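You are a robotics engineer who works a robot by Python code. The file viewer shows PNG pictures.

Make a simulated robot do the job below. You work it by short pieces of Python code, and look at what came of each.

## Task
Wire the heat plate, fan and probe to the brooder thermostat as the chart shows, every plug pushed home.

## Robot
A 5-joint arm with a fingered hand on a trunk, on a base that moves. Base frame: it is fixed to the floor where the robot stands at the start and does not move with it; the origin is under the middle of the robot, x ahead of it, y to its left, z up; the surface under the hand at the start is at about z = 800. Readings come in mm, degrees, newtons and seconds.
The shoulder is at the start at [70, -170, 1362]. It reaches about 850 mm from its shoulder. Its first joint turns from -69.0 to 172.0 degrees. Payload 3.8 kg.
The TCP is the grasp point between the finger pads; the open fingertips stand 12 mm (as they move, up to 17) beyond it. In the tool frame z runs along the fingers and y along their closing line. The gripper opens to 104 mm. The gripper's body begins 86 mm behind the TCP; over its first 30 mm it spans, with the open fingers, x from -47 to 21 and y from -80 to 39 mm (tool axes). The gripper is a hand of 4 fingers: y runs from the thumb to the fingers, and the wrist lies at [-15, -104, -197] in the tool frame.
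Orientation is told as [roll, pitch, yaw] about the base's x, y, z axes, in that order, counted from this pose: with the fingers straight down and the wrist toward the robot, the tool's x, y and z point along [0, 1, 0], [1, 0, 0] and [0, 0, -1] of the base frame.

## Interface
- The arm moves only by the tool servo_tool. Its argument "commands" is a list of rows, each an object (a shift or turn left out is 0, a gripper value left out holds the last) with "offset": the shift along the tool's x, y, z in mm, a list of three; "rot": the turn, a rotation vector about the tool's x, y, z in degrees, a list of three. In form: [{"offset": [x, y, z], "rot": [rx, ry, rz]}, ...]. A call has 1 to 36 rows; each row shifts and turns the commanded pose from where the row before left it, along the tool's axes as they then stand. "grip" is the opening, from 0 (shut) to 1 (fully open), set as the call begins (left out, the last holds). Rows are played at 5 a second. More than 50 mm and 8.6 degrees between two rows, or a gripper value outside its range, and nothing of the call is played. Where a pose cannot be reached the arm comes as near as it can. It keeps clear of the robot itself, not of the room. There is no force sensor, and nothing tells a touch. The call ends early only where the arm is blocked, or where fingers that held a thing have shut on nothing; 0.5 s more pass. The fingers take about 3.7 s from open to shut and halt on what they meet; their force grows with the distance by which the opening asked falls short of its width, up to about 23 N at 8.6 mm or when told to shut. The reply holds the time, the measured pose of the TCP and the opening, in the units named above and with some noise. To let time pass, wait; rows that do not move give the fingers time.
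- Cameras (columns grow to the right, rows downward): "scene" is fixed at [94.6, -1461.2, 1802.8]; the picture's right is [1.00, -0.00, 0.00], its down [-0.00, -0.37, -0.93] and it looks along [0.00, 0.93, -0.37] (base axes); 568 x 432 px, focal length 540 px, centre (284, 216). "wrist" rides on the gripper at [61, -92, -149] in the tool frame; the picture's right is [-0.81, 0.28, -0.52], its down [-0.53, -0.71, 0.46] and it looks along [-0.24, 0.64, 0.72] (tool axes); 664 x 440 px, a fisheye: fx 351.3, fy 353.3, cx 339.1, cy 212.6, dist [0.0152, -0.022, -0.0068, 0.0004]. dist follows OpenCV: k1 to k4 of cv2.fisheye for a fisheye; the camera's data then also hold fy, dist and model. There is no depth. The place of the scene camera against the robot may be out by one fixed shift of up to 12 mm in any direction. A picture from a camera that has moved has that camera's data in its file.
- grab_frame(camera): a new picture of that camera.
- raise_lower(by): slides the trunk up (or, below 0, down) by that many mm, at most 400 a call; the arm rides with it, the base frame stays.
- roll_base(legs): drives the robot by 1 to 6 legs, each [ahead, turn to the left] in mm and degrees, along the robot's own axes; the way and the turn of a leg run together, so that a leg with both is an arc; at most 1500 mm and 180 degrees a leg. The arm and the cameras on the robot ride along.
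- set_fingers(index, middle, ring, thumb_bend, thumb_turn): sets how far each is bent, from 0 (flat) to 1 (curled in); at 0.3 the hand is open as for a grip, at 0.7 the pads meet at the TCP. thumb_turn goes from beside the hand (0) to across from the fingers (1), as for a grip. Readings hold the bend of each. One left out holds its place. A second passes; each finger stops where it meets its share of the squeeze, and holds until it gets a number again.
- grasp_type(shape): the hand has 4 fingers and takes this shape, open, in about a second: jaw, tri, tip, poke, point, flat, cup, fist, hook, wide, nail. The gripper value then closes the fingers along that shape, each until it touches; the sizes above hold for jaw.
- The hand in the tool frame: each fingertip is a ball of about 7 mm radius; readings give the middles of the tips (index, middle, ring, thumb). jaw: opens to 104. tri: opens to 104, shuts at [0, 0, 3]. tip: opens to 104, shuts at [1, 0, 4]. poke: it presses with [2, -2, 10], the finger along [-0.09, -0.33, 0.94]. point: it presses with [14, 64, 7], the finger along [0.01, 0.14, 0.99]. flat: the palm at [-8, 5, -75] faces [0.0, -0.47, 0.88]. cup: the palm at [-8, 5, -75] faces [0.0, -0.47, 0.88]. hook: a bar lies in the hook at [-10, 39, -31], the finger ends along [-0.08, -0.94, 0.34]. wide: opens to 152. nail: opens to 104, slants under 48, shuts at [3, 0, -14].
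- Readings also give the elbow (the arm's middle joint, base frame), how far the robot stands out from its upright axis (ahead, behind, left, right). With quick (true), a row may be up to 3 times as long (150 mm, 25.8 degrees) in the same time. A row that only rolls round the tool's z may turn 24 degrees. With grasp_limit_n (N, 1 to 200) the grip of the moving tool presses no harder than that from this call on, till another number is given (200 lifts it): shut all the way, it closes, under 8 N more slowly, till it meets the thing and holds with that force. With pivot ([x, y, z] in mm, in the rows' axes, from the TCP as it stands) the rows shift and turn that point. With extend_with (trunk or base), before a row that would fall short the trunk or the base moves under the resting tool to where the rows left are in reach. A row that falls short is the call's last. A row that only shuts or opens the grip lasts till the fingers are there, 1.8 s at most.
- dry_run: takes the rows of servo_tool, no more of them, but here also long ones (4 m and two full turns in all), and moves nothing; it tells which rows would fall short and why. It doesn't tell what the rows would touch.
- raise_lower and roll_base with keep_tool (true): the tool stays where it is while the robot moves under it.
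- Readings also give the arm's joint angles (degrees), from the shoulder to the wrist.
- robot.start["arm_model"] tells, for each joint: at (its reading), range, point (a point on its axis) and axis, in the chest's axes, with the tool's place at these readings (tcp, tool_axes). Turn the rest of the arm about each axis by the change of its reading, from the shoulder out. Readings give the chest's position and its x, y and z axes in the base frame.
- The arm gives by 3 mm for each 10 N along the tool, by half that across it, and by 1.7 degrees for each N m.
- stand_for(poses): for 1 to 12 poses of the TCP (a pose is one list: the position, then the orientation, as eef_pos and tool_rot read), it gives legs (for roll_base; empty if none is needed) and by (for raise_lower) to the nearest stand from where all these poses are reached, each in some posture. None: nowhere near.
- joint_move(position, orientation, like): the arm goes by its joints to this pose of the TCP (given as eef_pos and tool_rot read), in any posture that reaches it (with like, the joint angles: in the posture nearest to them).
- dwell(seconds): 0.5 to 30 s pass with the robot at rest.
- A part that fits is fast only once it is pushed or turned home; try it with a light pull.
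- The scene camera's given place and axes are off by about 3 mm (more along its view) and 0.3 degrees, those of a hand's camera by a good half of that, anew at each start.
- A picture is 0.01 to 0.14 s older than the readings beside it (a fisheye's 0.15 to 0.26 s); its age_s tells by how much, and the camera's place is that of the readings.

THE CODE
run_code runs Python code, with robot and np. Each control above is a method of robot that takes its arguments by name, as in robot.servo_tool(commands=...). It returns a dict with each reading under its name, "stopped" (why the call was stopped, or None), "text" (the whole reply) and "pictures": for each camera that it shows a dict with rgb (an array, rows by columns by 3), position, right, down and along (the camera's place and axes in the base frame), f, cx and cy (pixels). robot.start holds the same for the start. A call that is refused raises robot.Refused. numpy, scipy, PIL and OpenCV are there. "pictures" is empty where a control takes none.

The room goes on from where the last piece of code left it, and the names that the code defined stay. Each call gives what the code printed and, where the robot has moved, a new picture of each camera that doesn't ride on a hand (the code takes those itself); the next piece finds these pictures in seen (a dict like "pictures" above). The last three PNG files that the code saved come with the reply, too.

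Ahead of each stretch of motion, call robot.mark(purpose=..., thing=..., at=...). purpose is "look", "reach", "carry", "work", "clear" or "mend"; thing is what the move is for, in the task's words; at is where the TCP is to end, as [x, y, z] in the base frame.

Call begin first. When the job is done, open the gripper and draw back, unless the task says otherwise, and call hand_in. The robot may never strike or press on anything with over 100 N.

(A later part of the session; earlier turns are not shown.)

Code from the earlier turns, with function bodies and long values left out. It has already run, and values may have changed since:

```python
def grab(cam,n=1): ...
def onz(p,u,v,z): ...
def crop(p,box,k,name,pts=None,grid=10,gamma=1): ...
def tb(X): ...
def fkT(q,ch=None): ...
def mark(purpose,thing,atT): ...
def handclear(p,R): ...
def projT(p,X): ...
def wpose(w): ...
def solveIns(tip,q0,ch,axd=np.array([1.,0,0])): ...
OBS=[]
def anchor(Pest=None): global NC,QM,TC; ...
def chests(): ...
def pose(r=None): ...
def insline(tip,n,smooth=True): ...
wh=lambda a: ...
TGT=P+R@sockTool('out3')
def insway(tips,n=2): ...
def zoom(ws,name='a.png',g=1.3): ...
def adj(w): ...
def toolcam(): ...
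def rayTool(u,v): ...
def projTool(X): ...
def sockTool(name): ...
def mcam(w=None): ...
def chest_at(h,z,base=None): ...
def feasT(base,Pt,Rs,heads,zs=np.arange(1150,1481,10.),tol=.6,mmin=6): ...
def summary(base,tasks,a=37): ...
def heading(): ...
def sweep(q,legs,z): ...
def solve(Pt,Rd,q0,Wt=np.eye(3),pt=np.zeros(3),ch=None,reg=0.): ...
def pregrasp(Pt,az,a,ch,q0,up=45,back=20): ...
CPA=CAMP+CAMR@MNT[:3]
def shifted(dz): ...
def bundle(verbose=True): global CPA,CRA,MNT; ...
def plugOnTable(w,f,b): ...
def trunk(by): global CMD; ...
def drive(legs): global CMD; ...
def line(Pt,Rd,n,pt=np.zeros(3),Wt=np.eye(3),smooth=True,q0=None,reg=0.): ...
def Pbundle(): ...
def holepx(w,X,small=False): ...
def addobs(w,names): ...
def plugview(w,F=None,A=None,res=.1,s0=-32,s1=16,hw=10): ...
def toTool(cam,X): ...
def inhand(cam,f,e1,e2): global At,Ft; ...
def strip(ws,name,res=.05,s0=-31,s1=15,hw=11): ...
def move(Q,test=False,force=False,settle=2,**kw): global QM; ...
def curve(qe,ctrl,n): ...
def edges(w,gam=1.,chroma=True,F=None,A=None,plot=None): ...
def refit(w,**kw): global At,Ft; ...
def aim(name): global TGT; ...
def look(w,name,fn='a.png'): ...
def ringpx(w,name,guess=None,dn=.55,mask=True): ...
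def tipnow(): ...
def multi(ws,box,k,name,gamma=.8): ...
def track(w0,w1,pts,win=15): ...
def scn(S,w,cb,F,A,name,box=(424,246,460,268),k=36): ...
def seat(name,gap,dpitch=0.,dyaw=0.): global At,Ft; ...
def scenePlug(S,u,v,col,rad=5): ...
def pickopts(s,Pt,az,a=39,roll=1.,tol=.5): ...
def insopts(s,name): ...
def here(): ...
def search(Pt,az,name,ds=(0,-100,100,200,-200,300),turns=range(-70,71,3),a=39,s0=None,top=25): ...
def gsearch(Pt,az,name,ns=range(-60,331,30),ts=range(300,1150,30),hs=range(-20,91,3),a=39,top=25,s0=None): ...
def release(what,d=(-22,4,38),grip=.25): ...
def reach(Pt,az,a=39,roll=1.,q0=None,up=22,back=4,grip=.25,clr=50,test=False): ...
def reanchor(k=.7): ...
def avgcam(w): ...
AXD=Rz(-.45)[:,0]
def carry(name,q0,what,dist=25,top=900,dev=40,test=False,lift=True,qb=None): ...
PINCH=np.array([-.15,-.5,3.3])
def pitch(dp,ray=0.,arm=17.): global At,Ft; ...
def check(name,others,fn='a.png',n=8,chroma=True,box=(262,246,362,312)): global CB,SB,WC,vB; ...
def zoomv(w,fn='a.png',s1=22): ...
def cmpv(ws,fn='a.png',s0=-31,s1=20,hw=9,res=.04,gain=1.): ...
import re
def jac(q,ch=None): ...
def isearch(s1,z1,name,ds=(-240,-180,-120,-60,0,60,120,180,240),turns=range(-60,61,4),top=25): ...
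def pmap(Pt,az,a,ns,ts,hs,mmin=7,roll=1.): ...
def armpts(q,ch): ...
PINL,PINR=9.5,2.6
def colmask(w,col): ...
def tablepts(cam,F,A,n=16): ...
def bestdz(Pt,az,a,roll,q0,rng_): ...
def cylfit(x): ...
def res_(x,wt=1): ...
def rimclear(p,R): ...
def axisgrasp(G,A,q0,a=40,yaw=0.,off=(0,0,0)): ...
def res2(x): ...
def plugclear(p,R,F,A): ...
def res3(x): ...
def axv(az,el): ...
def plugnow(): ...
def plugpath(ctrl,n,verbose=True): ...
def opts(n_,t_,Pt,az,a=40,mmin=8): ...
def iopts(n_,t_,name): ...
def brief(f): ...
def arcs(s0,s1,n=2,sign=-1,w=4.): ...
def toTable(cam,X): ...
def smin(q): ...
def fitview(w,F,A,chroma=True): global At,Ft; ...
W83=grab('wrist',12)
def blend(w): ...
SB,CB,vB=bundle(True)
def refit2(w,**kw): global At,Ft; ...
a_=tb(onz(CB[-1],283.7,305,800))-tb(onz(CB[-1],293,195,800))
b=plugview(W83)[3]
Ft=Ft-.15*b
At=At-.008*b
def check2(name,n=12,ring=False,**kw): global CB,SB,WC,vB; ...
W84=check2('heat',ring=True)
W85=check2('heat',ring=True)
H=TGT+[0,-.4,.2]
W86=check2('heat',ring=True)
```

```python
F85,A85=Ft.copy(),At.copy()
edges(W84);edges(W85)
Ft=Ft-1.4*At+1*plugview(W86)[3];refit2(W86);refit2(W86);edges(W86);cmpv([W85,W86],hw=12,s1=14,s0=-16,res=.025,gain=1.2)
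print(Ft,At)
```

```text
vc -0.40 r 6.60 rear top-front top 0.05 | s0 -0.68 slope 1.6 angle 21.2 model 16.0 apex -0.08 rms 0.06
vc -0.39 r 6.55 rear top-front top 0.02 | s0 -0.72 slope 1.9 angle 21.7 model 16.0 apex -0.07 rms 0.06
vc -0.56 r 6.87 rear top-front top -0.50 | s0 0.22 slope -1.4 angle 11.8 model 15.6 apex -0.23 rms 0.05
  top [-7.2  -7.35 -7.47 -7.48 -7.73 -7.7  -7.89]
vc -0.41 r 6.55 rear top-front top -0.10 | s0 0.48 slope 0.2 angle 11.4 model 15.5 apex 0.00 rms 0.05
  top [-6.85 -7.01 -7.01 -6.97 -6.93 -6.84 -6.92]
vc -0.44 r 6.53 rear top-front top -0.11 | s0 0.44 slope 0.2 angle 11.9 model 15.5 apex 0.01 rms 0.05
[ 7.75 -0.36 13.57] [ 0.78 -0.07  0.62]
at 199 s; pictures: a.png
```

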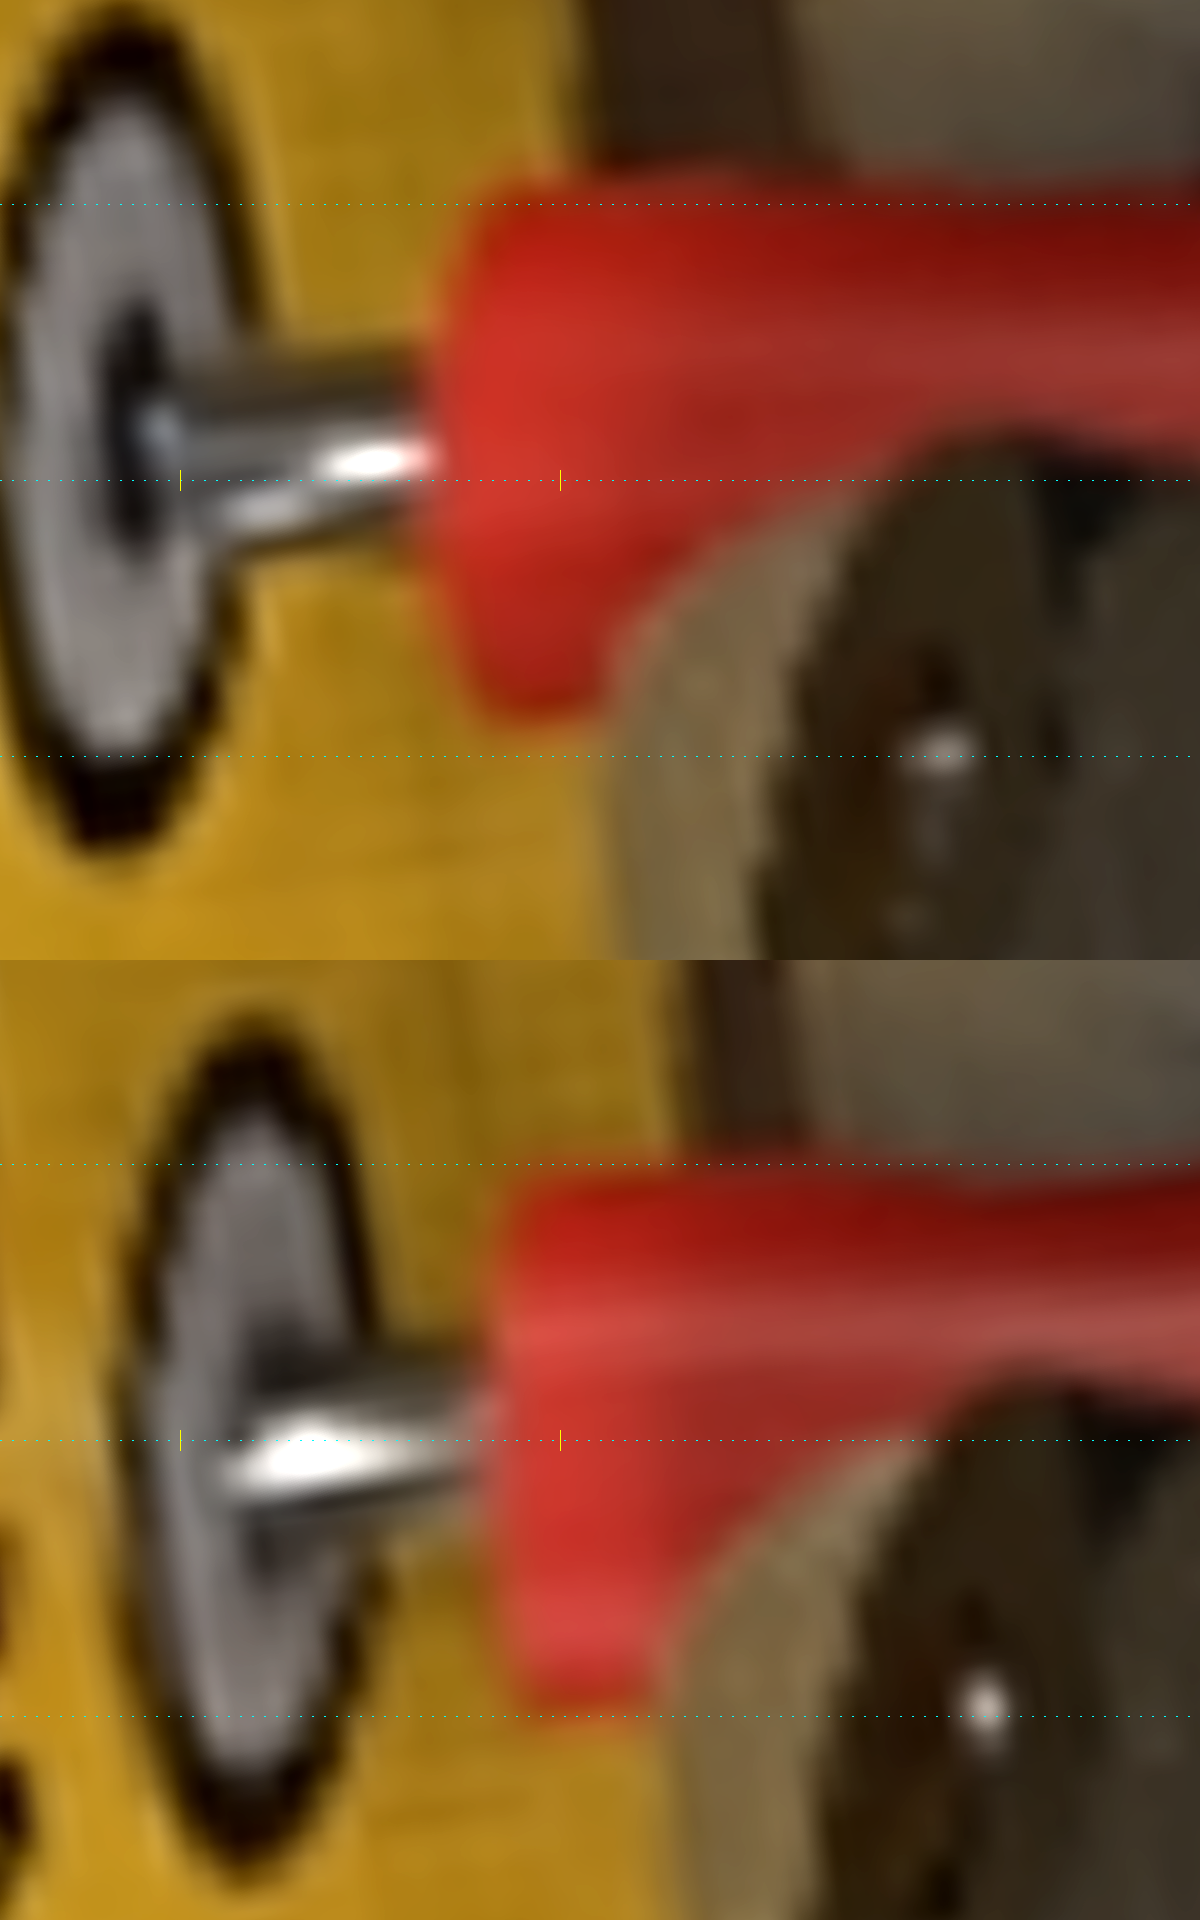

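```python
seat('heat',6.9,8.5);print(Ft,At,(Ft-PINCH)@At,Ft+At*((PINCH-Ft)@At))
aim('heat');H=TGT.copy();print(tipnow()-H)
G=Ft-13*At;r=(Ft-CPA)/np.linalg.norm(Ft-CPA);up=-(r-At*(r@At));up/=np.linalg.norm(up)
At=At-np.tan(np.radians(4.5))*up;At/=np.linalg.norm(At);Ft=G+13*At
Q=insline(H+4.5*AXD,3);print(fkT(Q[-1],TC)[0]-pose()[0],Q[-1],handclear(*fkT(Q[-1],TC)))
move(Q)
W87=check2('heat',ring=True);edges(W87);cmpv([W86,W87],hw=13,s1=20,gain=1.2)
```

```text
[ 7.79 -0.8  13.25] [ 0.85 -0.14  0.51] 11.852411229548801 [-2.27  0.85  7.2 ]
socket minus tip [-2.57  0.09 -0.38] axis [-0.65 -1.5   8.42]
[ 2.57 -0.09  0.38]
[ 2.1  -0.47  3.07] [ 43.78   1.43  39.63 -60.08 126.51] [ -0.42  30.74  22.05  29.25  57.81 108.45  45.46]
  offset model [-0.02  0.25 -0.01 -0.02 -0.   -0.01] rest [-0.   -0.    0.03 -0.   -0.   -0.  ]
t 200.4 stop None tcpT [840.96 728.   850.64] (read [-0.62  0.37  0.36] ) w 9.2 q [ 43.5   1.3  40.  -60.4 126.7] chestT [ 102.8   784.56 1327.6 ] trunk 161.0 hT 8.86
  tilt [0.05 0.  ] tips [1.1, 11.9, 3.9] [-0.5, -10.6, 1.8] []
  minus want: cam [-1.73 -0.69 -0.55] eef [-2.35 -0.32 -0.19] fk [-1.95  1.39 -1.25] rot [ 0.16  0.17 -0.25] dq [-0.28 -0.13  0.37 -0.32  0.19]
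cost 117.9 z 844.72 slope deg 0.33 mount [-0.97 -0.15  0.51 -0.19 -0.02 -0.08] last cam shift [-0.42  0.12 -0.03] [0.32 0.33 0.49]
socket minus tip [-3.7   0.12 -0.18] along b 0.01 away from camera 0.21
vc 0.23 r 7.47 rear top-front top -0.88 | s0 0.34 slope -2.5 angle 13.6 model 11.5 apex 0.59 rms 0.09
at 200 s; pictures: scene, a.png
```

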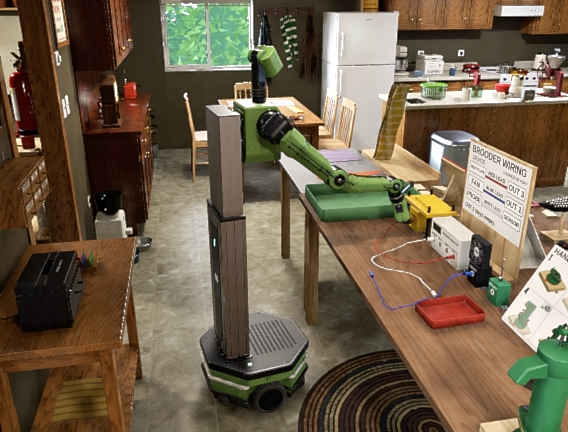

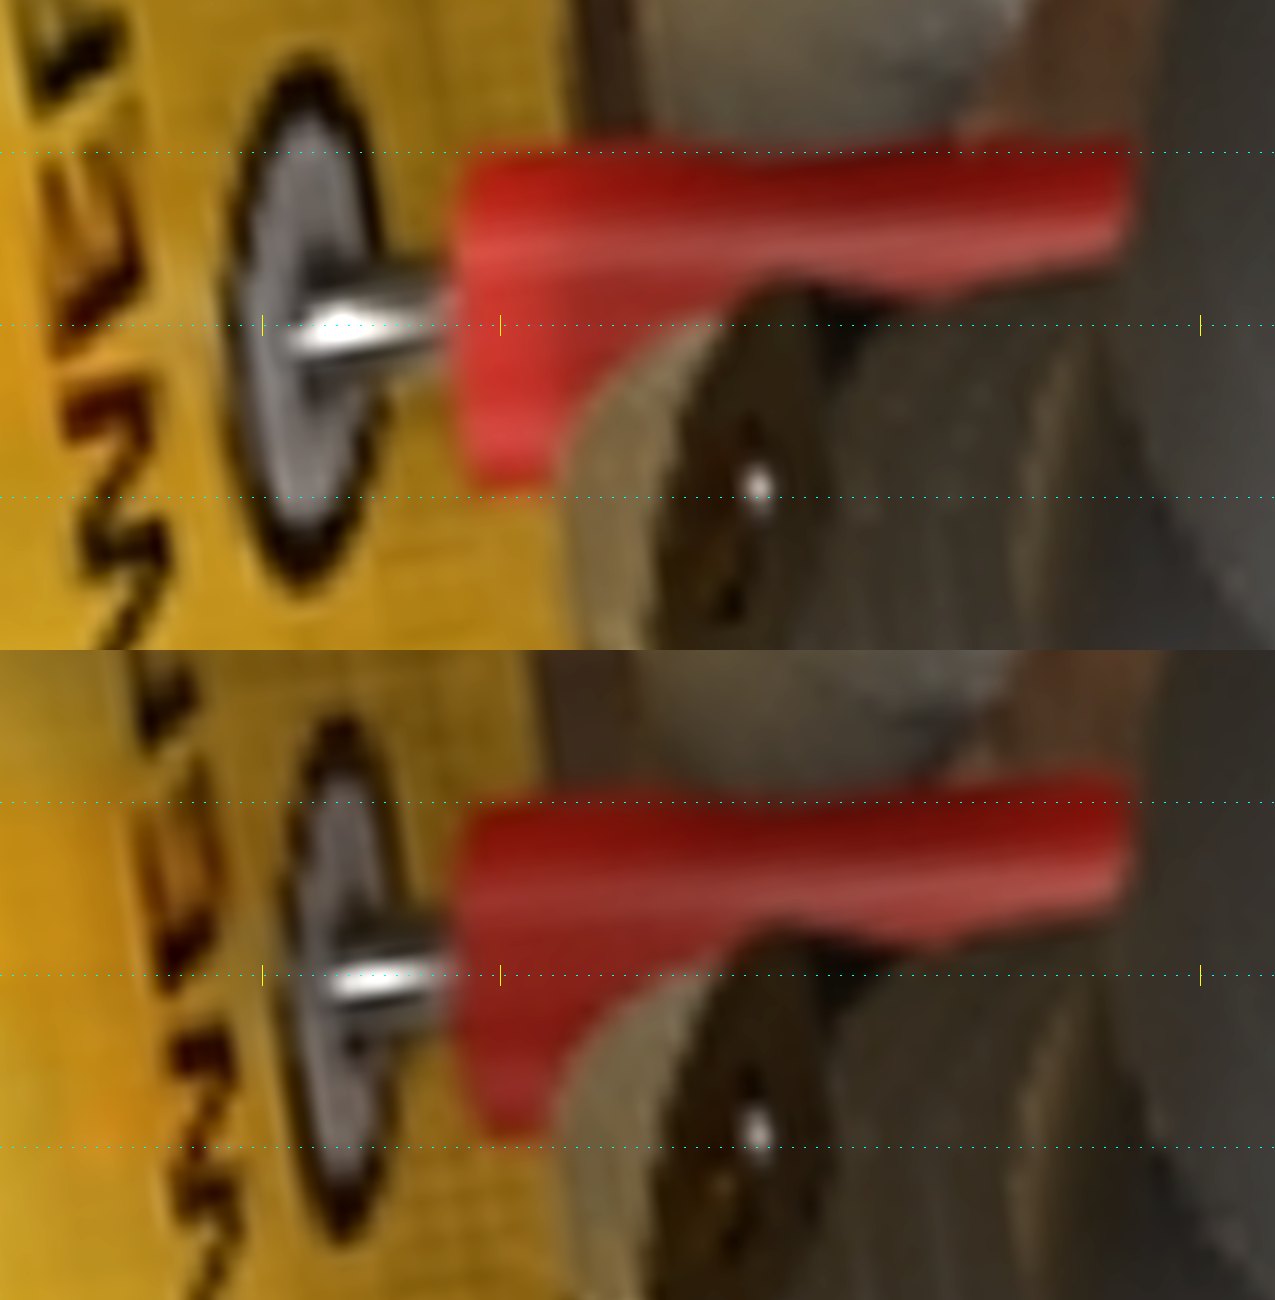

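```python
Rn=pose()[1];H=H+Rn@up*.8+Rn@plugview(W87)[3]*.5
move([QM]+insway([(H+8.5*AXD,3)]),grip=0,grasp_limit_n=19,settle=1)
W88=grab('wrist',12);edges(W88);cmpv([W87,W88],hw=13,s1=16,s0=-35,gain=1.2)
```

```text
offset model [-0.02  0.25 -0.01 -0.02 -0.   -0.01] rest [-0.   -0.    0.03 -0.   -0.   -0.  ]
t 201.5 stop None tcpT [841.8  728.14 850.28] (read [1.67 0.01 1.12] ) w 8.8 q [ 44.6   1.4  37.9 -59.6 126.6] chestT [ 102.18  784.99 1327.  ] trunk 161.0 hT 8.86
  tilt [ 0.1  -0.01] tips [1.1, 11.9, 3.9] [0.0, -9.1, 2.4] []
  minus want: cam [-4.84 -0.77 -1.82] eef [-3.17 -0.76 -0.7 ] fk [-3.22  0.13 -2.48] rot [-0.05  0.33 -0.09] dq [-0.5  -0.05  0.64 -0.57  0.13]
vc -0.73 r 6.50 rear top-front top -0.64 | s0 -0.55 slope -0.2 angle 16.6 model 11.5 apex 0.05 rms 0.09
at 202 s; pictures: scene, a.png
```

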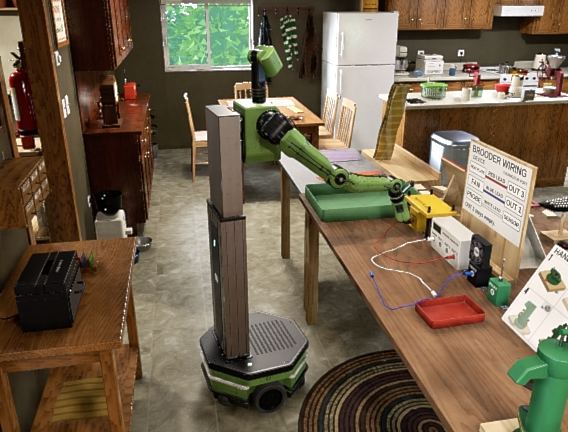

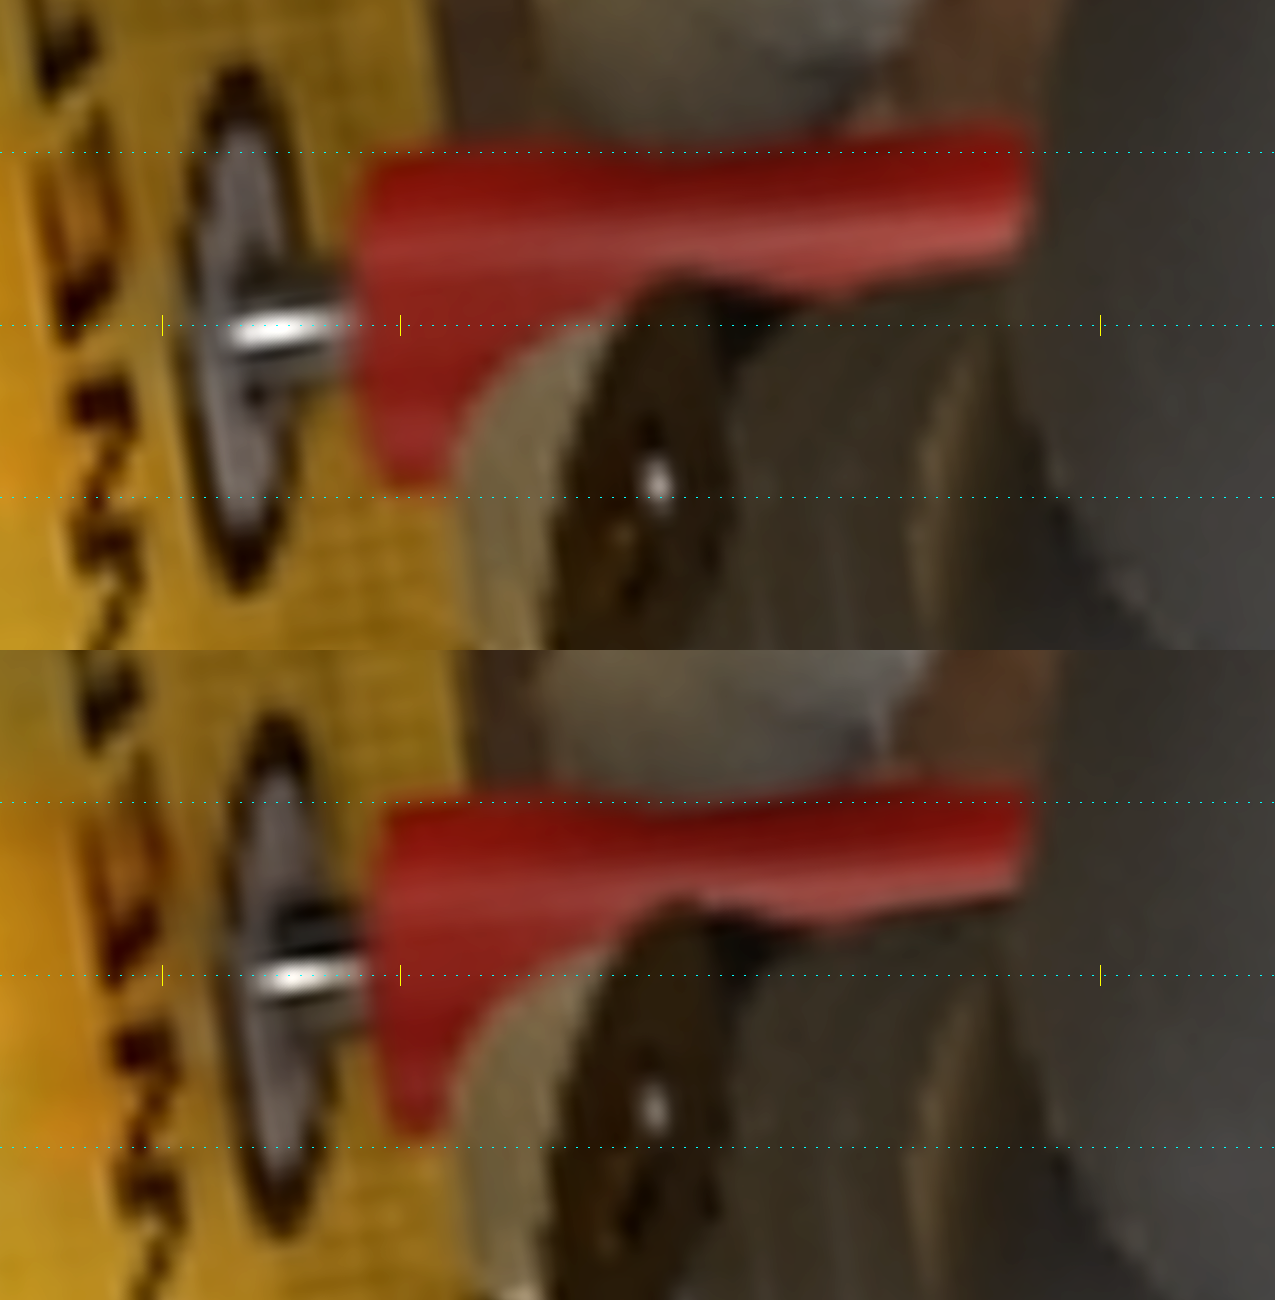

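```python
move(insway([(H+13.5*AXD,3)]),grip=0,grasp_limit_n=21,settle=1)
W89=grab('wrist',12);cmpv([W88,W89],hw=13,s1=16,s0=-35,gain=1.2)
```

```text
offset model [-0.02  0.25 -0.01 -0.02 -0.   -0.01] rest [-0.   -0.    0.03 -0.   -0.   -0.  ]
t 202.7 stop None tcpT [845.88 728.72 850.09] (read [ 1.98 -0.03  0.51] ) w 8.7 q [ 46.6   1.4  34.  -57.8 126.6] chestT [ 101.76  784.97 1327.  ] trunk 161.0 hT 8.86
  tilt [ 0.13 -0.01] tips [2.4, 11.6, 3.3] [0.0, -9.1, 2.4] []
  minus want: cam [-5.76 -0.14 -2.02] eef [-3.78 -0.18 -1.5 ] fk [-3.38  0.74 -2.64] rot [ 0.17  0.47 -0.11] dq [-0.46 -0.09  0.58 -0.65  0.21]
at 203 s; pictures: scene, a.png
```

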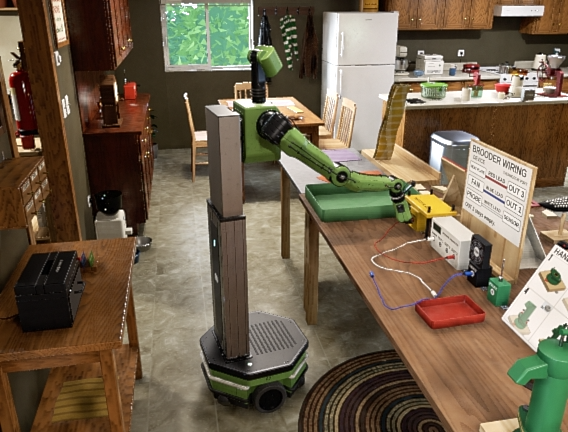

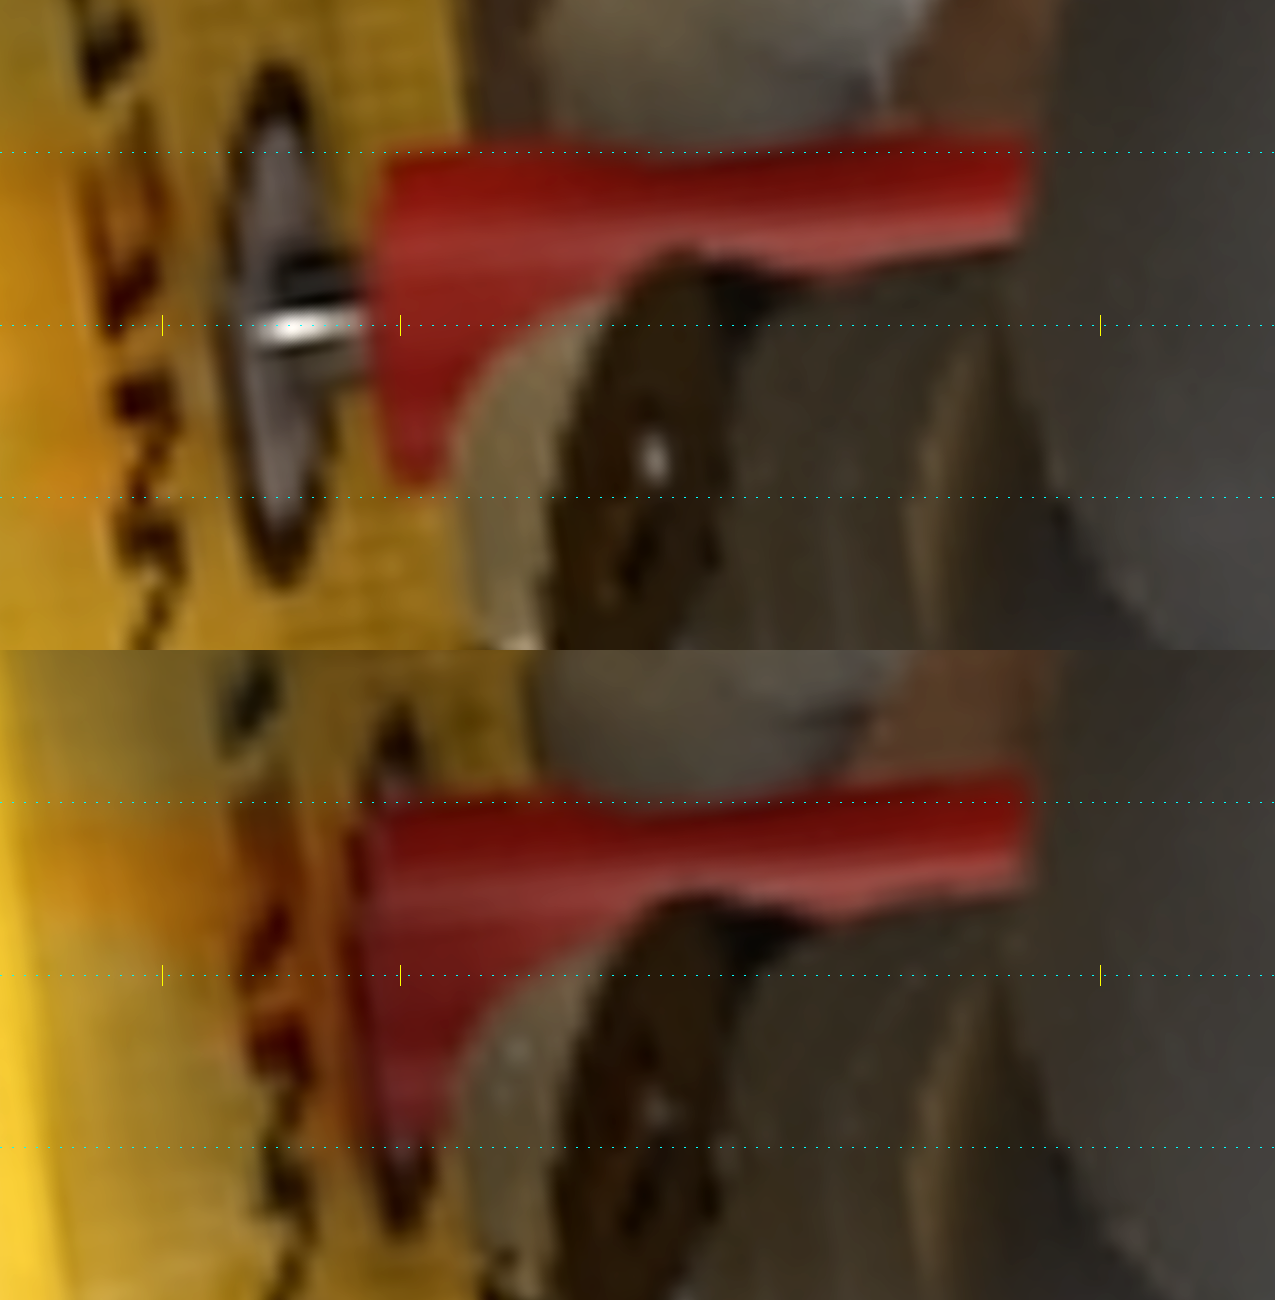

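```python
move(insway([(H+14.7*AXD,1),(H+14.7*AXD,1),(H+5*AXD+[0,0,-1],3)]))
W90=grab('wrist',12);cmpv([W89,W90],hw=13,s1=16,s0=-35,gain=1.4)
S=grab('scene',12);crop(S,(320,200,520,330),6,'c.png')
```

```text
offset model [-0.01  0.24 -0.01 -0.02 -0.   -0.01] rest [-0.   -0.    0.03 -0.   -0.   -0.  ]
t 204.5 stop None tcpT [843.73 723.72 852.05] (read [1.27 3.4  1.25] ) w 7.0 q [ 43.8   1.5  40.  -60.2 126.8] chestT [ 103.23  783.66 1327.5 ] trunk 161.0 hT 8.86
  tilt [0.02 0.05] tips [2.3, 7.1, 3.5] [2.5, -3.6, 1.1] []
  minus want: cam [ 0.59 -5.21  0.95] eef [ 1.86 -1.8   2.2 ] fk [ 1.19 -1.16  2.68] rot [ 0.07 -0.21 -0.41] dq [-0.15  0.09  0.71 -0.3   0.28]
at 204 s; pictures: scene, a.png, c.png
```

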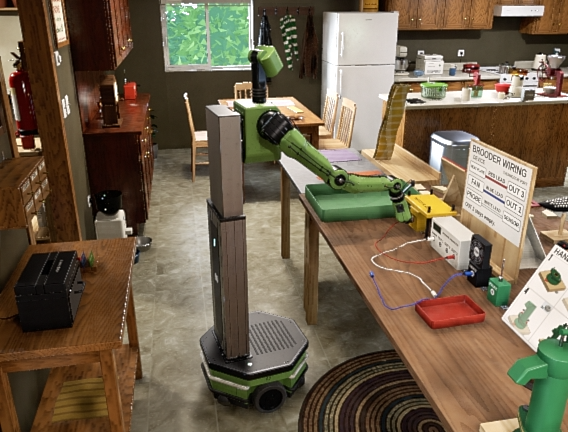

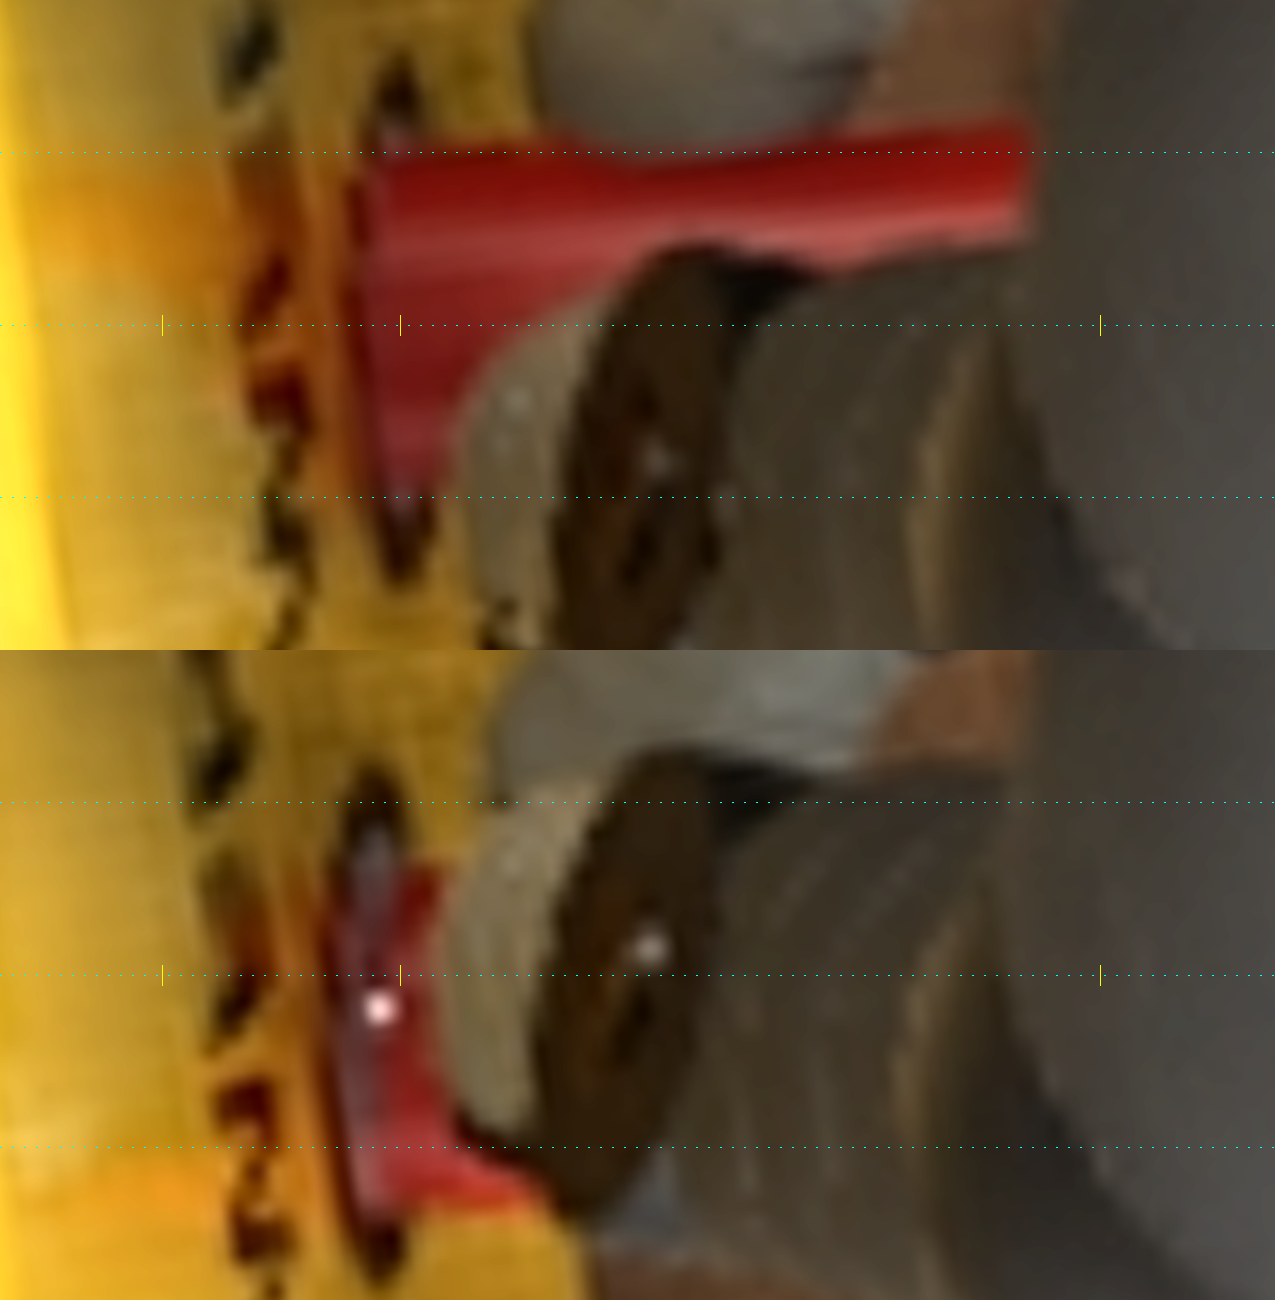

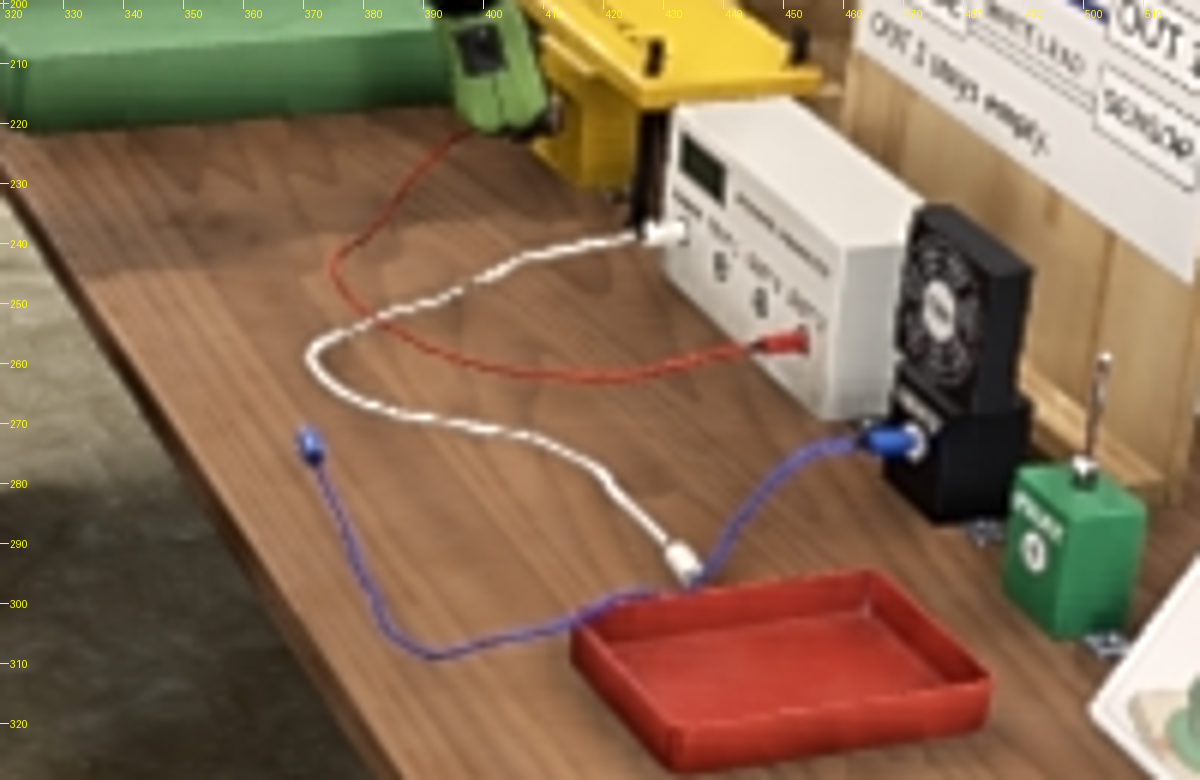

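```python
F90,A90=Ft.copy(),At.copy()
At=np.array([.79,-.02,.61]);At/=np.linalg.norm(At);Ft=PINCH+np.array([0,-.3,0])+16.5*At
Hh=SB['heat']+[.8,-.5,-.3]
mark('mend','red plug in the heat plate',Hh-19*AXD+[0,0,2])
q2=solveIns(Hh+(PINL+.3)*AXD,QM,TC,AXD)[0];print(q2,fkT(q2,TC)[0]-pose()[0])
move([QM,QM,QM,QM+(q2-QM)*.5,q2],grip=.23,grasp_limit_n=15)
W91=grab('wrist',16);cmpv([W91],gain=1.4,hw=14)
crop(W91,(250,220,400,340),8,'b.png',gamma=.8)
```

```text
[ 39.59   1.41  44.09 -55.08 125.45] [-0.88  0.77 -5.36]
  offset model [-0.02  0.25 -0.01 -0.02 -0.   -0.01] rest [-0.   -0.    0.03 -0.   -0.   -0.  ]
t 206.8 stop None tcpT [843.02 727.78 845.46] (read [ 0.61  3.19 -0.16] ) w 23.0 q [ 39.9   1.4  43.6 -54.8 125.4] chestT [ 103.9   784.44 1326.6 ] trunk 161.0 hT 8.86
  tilt [-0.    0.01] tips [-0.4, 19.8, 3.3] [0.2, -19.5, 2.9] []
  minus want: cam [ 0.76 -1.92 -0.28] eef [ 1.37  1.27 -0.44] fk [1.42 0.33 0.7 ] rot [-0.13 -0.04  0.01] dq [ 0.31 -0.01 -0.49  0.28 -0.05]
at 207 s; pictures: scene, a.png, b.png
```

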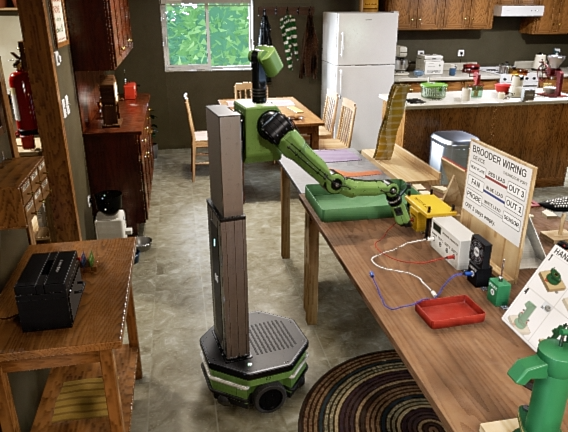

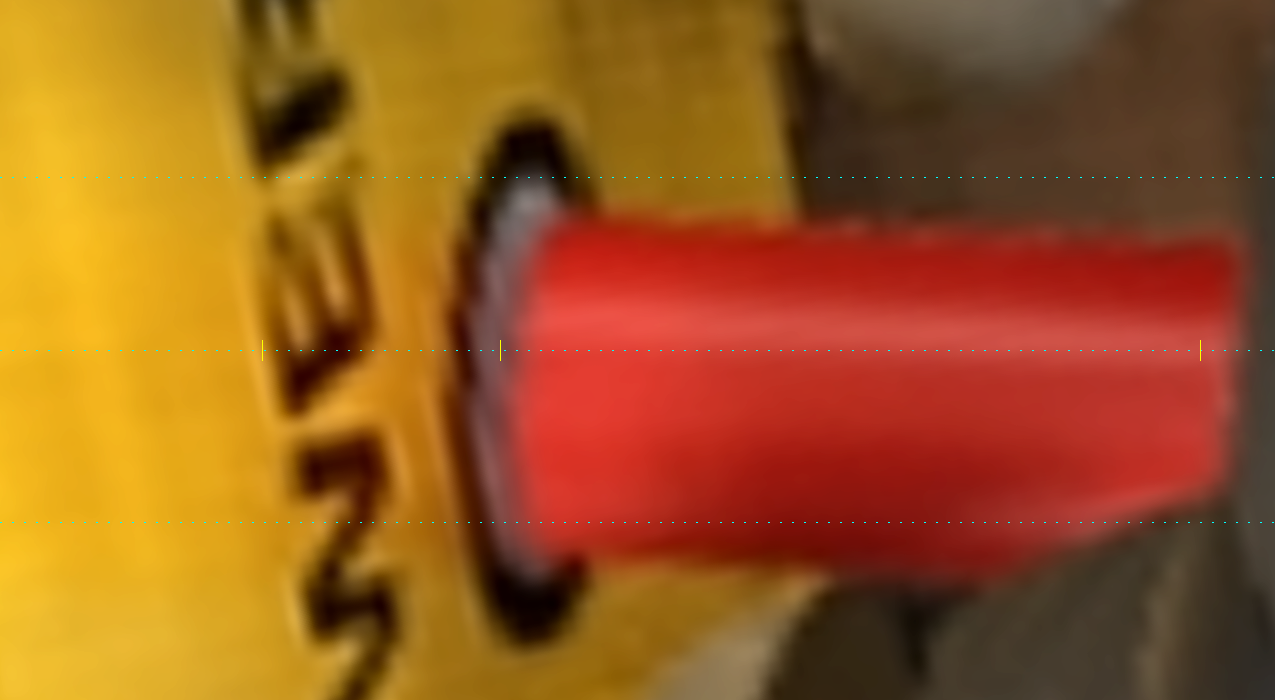

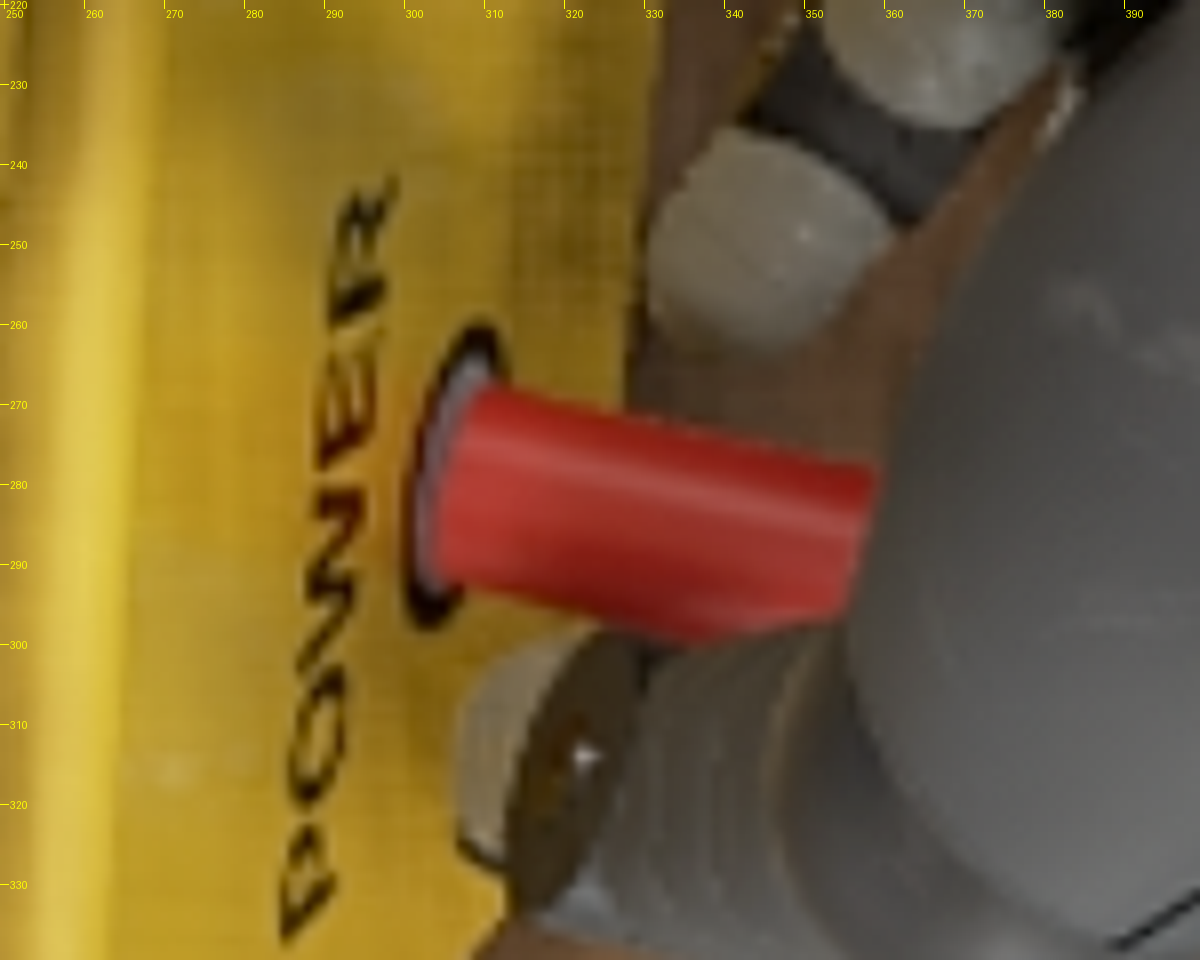

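```python
Rn=pose()[1];Hh=Hh+Rn@plugview(W91)[3]*1.3
q2=solveIns(Hh+(PINL-2.5)*AXD,QM,TC,AXD)[0]
move([q2]*5,grip=0,grasp_limit_n=18,settle=0)
W92=grab('wrist',8)
mark('work','push red plug home in the heat plate',Hh-17*AXD+[0,0,2])
move(insway([(Hh+(PINL+5.5)*AXD,3)]),settle=1)
W93=grab('wrist',12);cmpv([W91,W92,W93],gain=1.4,hw=12,res=.05)
```

```text
offset model [-0.02  0.25 -0.01 -0.01 -0.   -0.01] rest [-0.   -0.    0.03 -0.   -0.   -0.  ]
t 208.8 stop None tcpT [838.82 731.08 844.93] (read [ 1.34 -0.13  0.77] ) w 9.0 q [ 38.7   1.2  45.9 -56.  125.5] chestT [ 104.75  785.6  1326.2 ] trunk 161.0 hT 8.87
  tilt [-0.03  0.01] tips [1.6, 11.4, 3.7] [-0.6, -12.3, 2.7] []
  minus want: cam [-0.65  0.12 -1.19] eef [ 0.69 -0.   -0.42] fk [-0.44  1.22  0.47] rot [-0.03  0.01  0.1 ] dq [-0.09 -0.09  0.27 -0.19 -0.05]
  offset model [-0.03  0.25 -0.01 -0.01 -0.   -0.01] rest [-0.   -0.    0.03 -0.   -0.   -0.  ]
t 209.7 stop None tcpT [841.38 730.01 844.2 ] (read [ 1.19 -0.25  0.9 ] ) w 9.0 q [ 40.5   1.3  42.2 -54.7 125.4] chestT [ 101.57  785.01 1327.1 ] trunk 161.0 hT 8.85
  tilt [ 0.09 -0.  ] tips [1.6, 11.4, 3.7] [-2.6, -10.7, 2.3] []
  minus want: cam [-6.09 -0.89 -1.93] eef [-4.9  -1.14 -1.02] fk [-4.54  0.32 -2.65] rot [0.03 0.45 0.07] dq [-0.72 -0.07  1.1  -0.98 -0.04]
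at 210 s; pictures: scene, a.png
```

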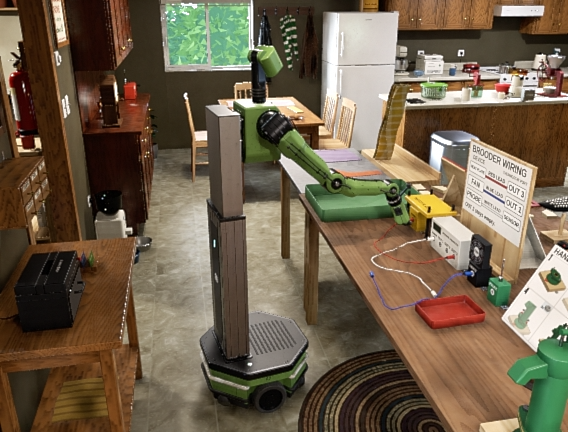

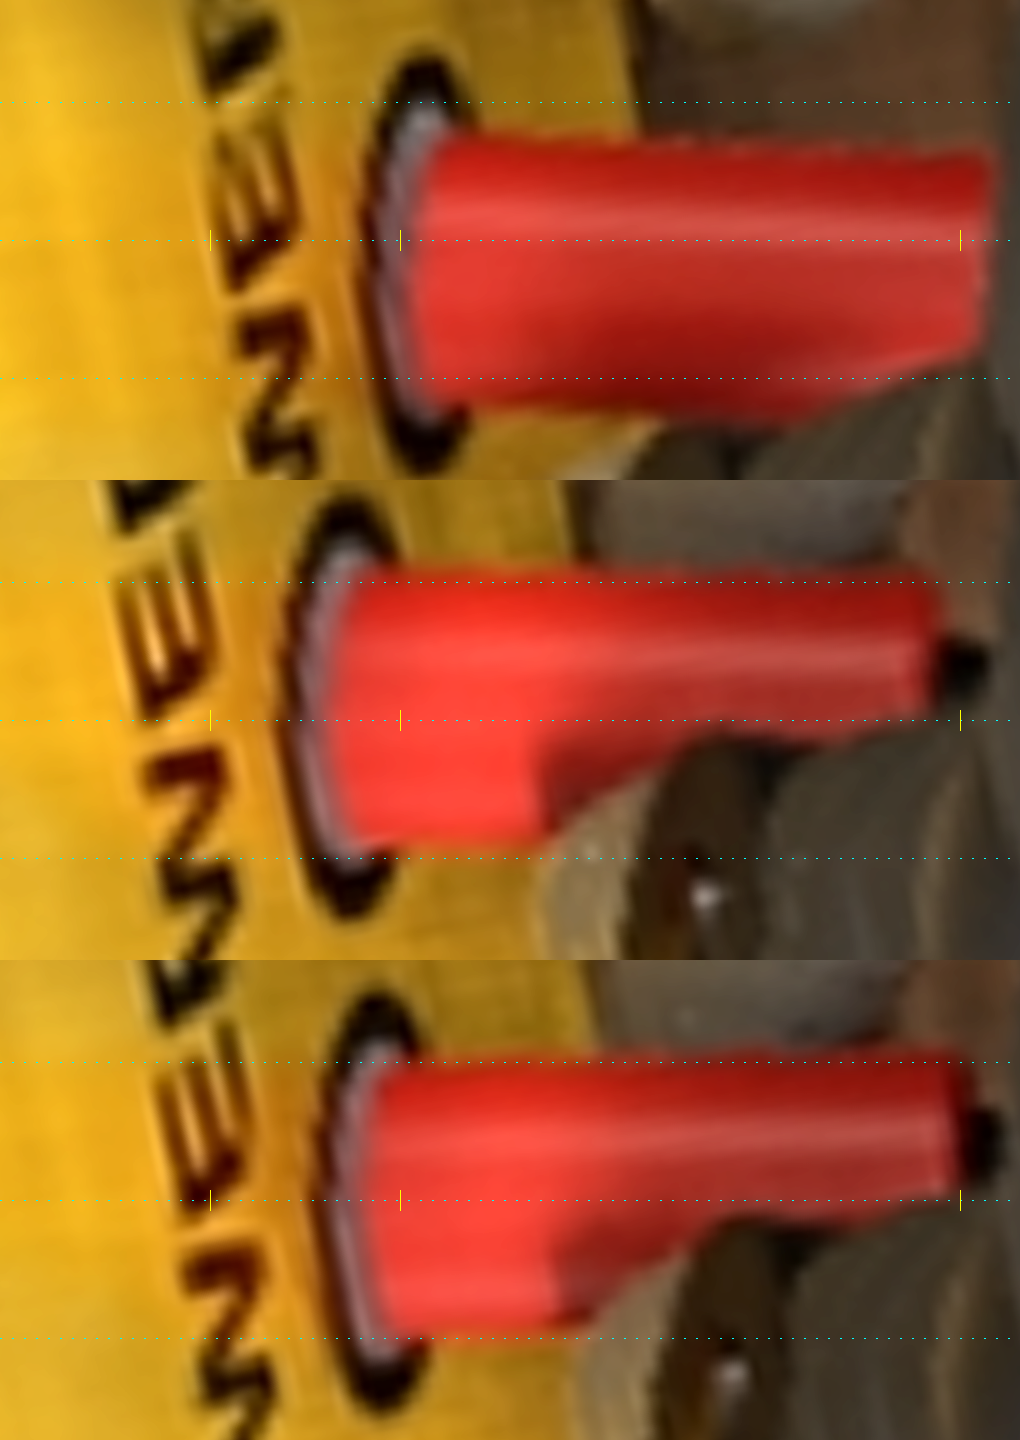

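```python
move(insway([(Hh+(PINL+8.5)*AXD,2)]),settle=1,grip=0,grasp_limit_n=200)
W94=grab('wrist',12)
cands=[(k,v) for k,v in list(globals().items()) if re.fullmatch(r'W\d+[a-z]?',k) and isinstance(v,dict) and 'rgb' in v]
near=[(k,wpose(v)[0].round(1).tolist()) for k,v in cands if np.linalg.norm(wpose(v)[0]-SB['out3'])<24];print(near)
cmpv([W93,W94]+[globals()[k] for k,p in near[-2:]],gain=1.4,hw=12,res=.06,s0=-34,s1=14)
```

```text
offset model [-0.02  0.25 -0.01 -0.01 -0.   -0.01] rest [-0.   -0.    0.03 -0.   -0.   -0.  ]
t 210.4 stop None tcpT [842.78 729.69 844.14] (read [1.06 0.83 0.56] ) w 8.1 q [ 41.3   1.3  40.5 -53.9 125.4] chestT [  99.15  784.68 1326.9 ] trunk 161.0 hT 8.87
  tilt [ 0.16 -0.02] tips [1.6, 11.4, 3.7] [-3.1, -11.0, 2.2] []
  minus want: cam [-7.69 -1.19 -1.98] eef [-6.62 -0.35 -1.42] fk [-5.61  0.54 -3.81] rot [-0.09  0.64  0.05] dq [-0.92 -0.09  1.28 -1.07 -0.  ]
[('W11', [833.6, 326.2, 847.5]), ('W12', [835.3, 326.9, 847.3]), ('W14', [833.4, 328.3, 844.6]), ('W25', [834.0, 334.2, 852.1]), ('W27', [837.7, 334.5, 852.9]), ('W28', [839.4, 334.9, 853.2]), ('W29', [836.9, 335.6, 850.7])]
at 210 s; pictures: scene, a.png
```

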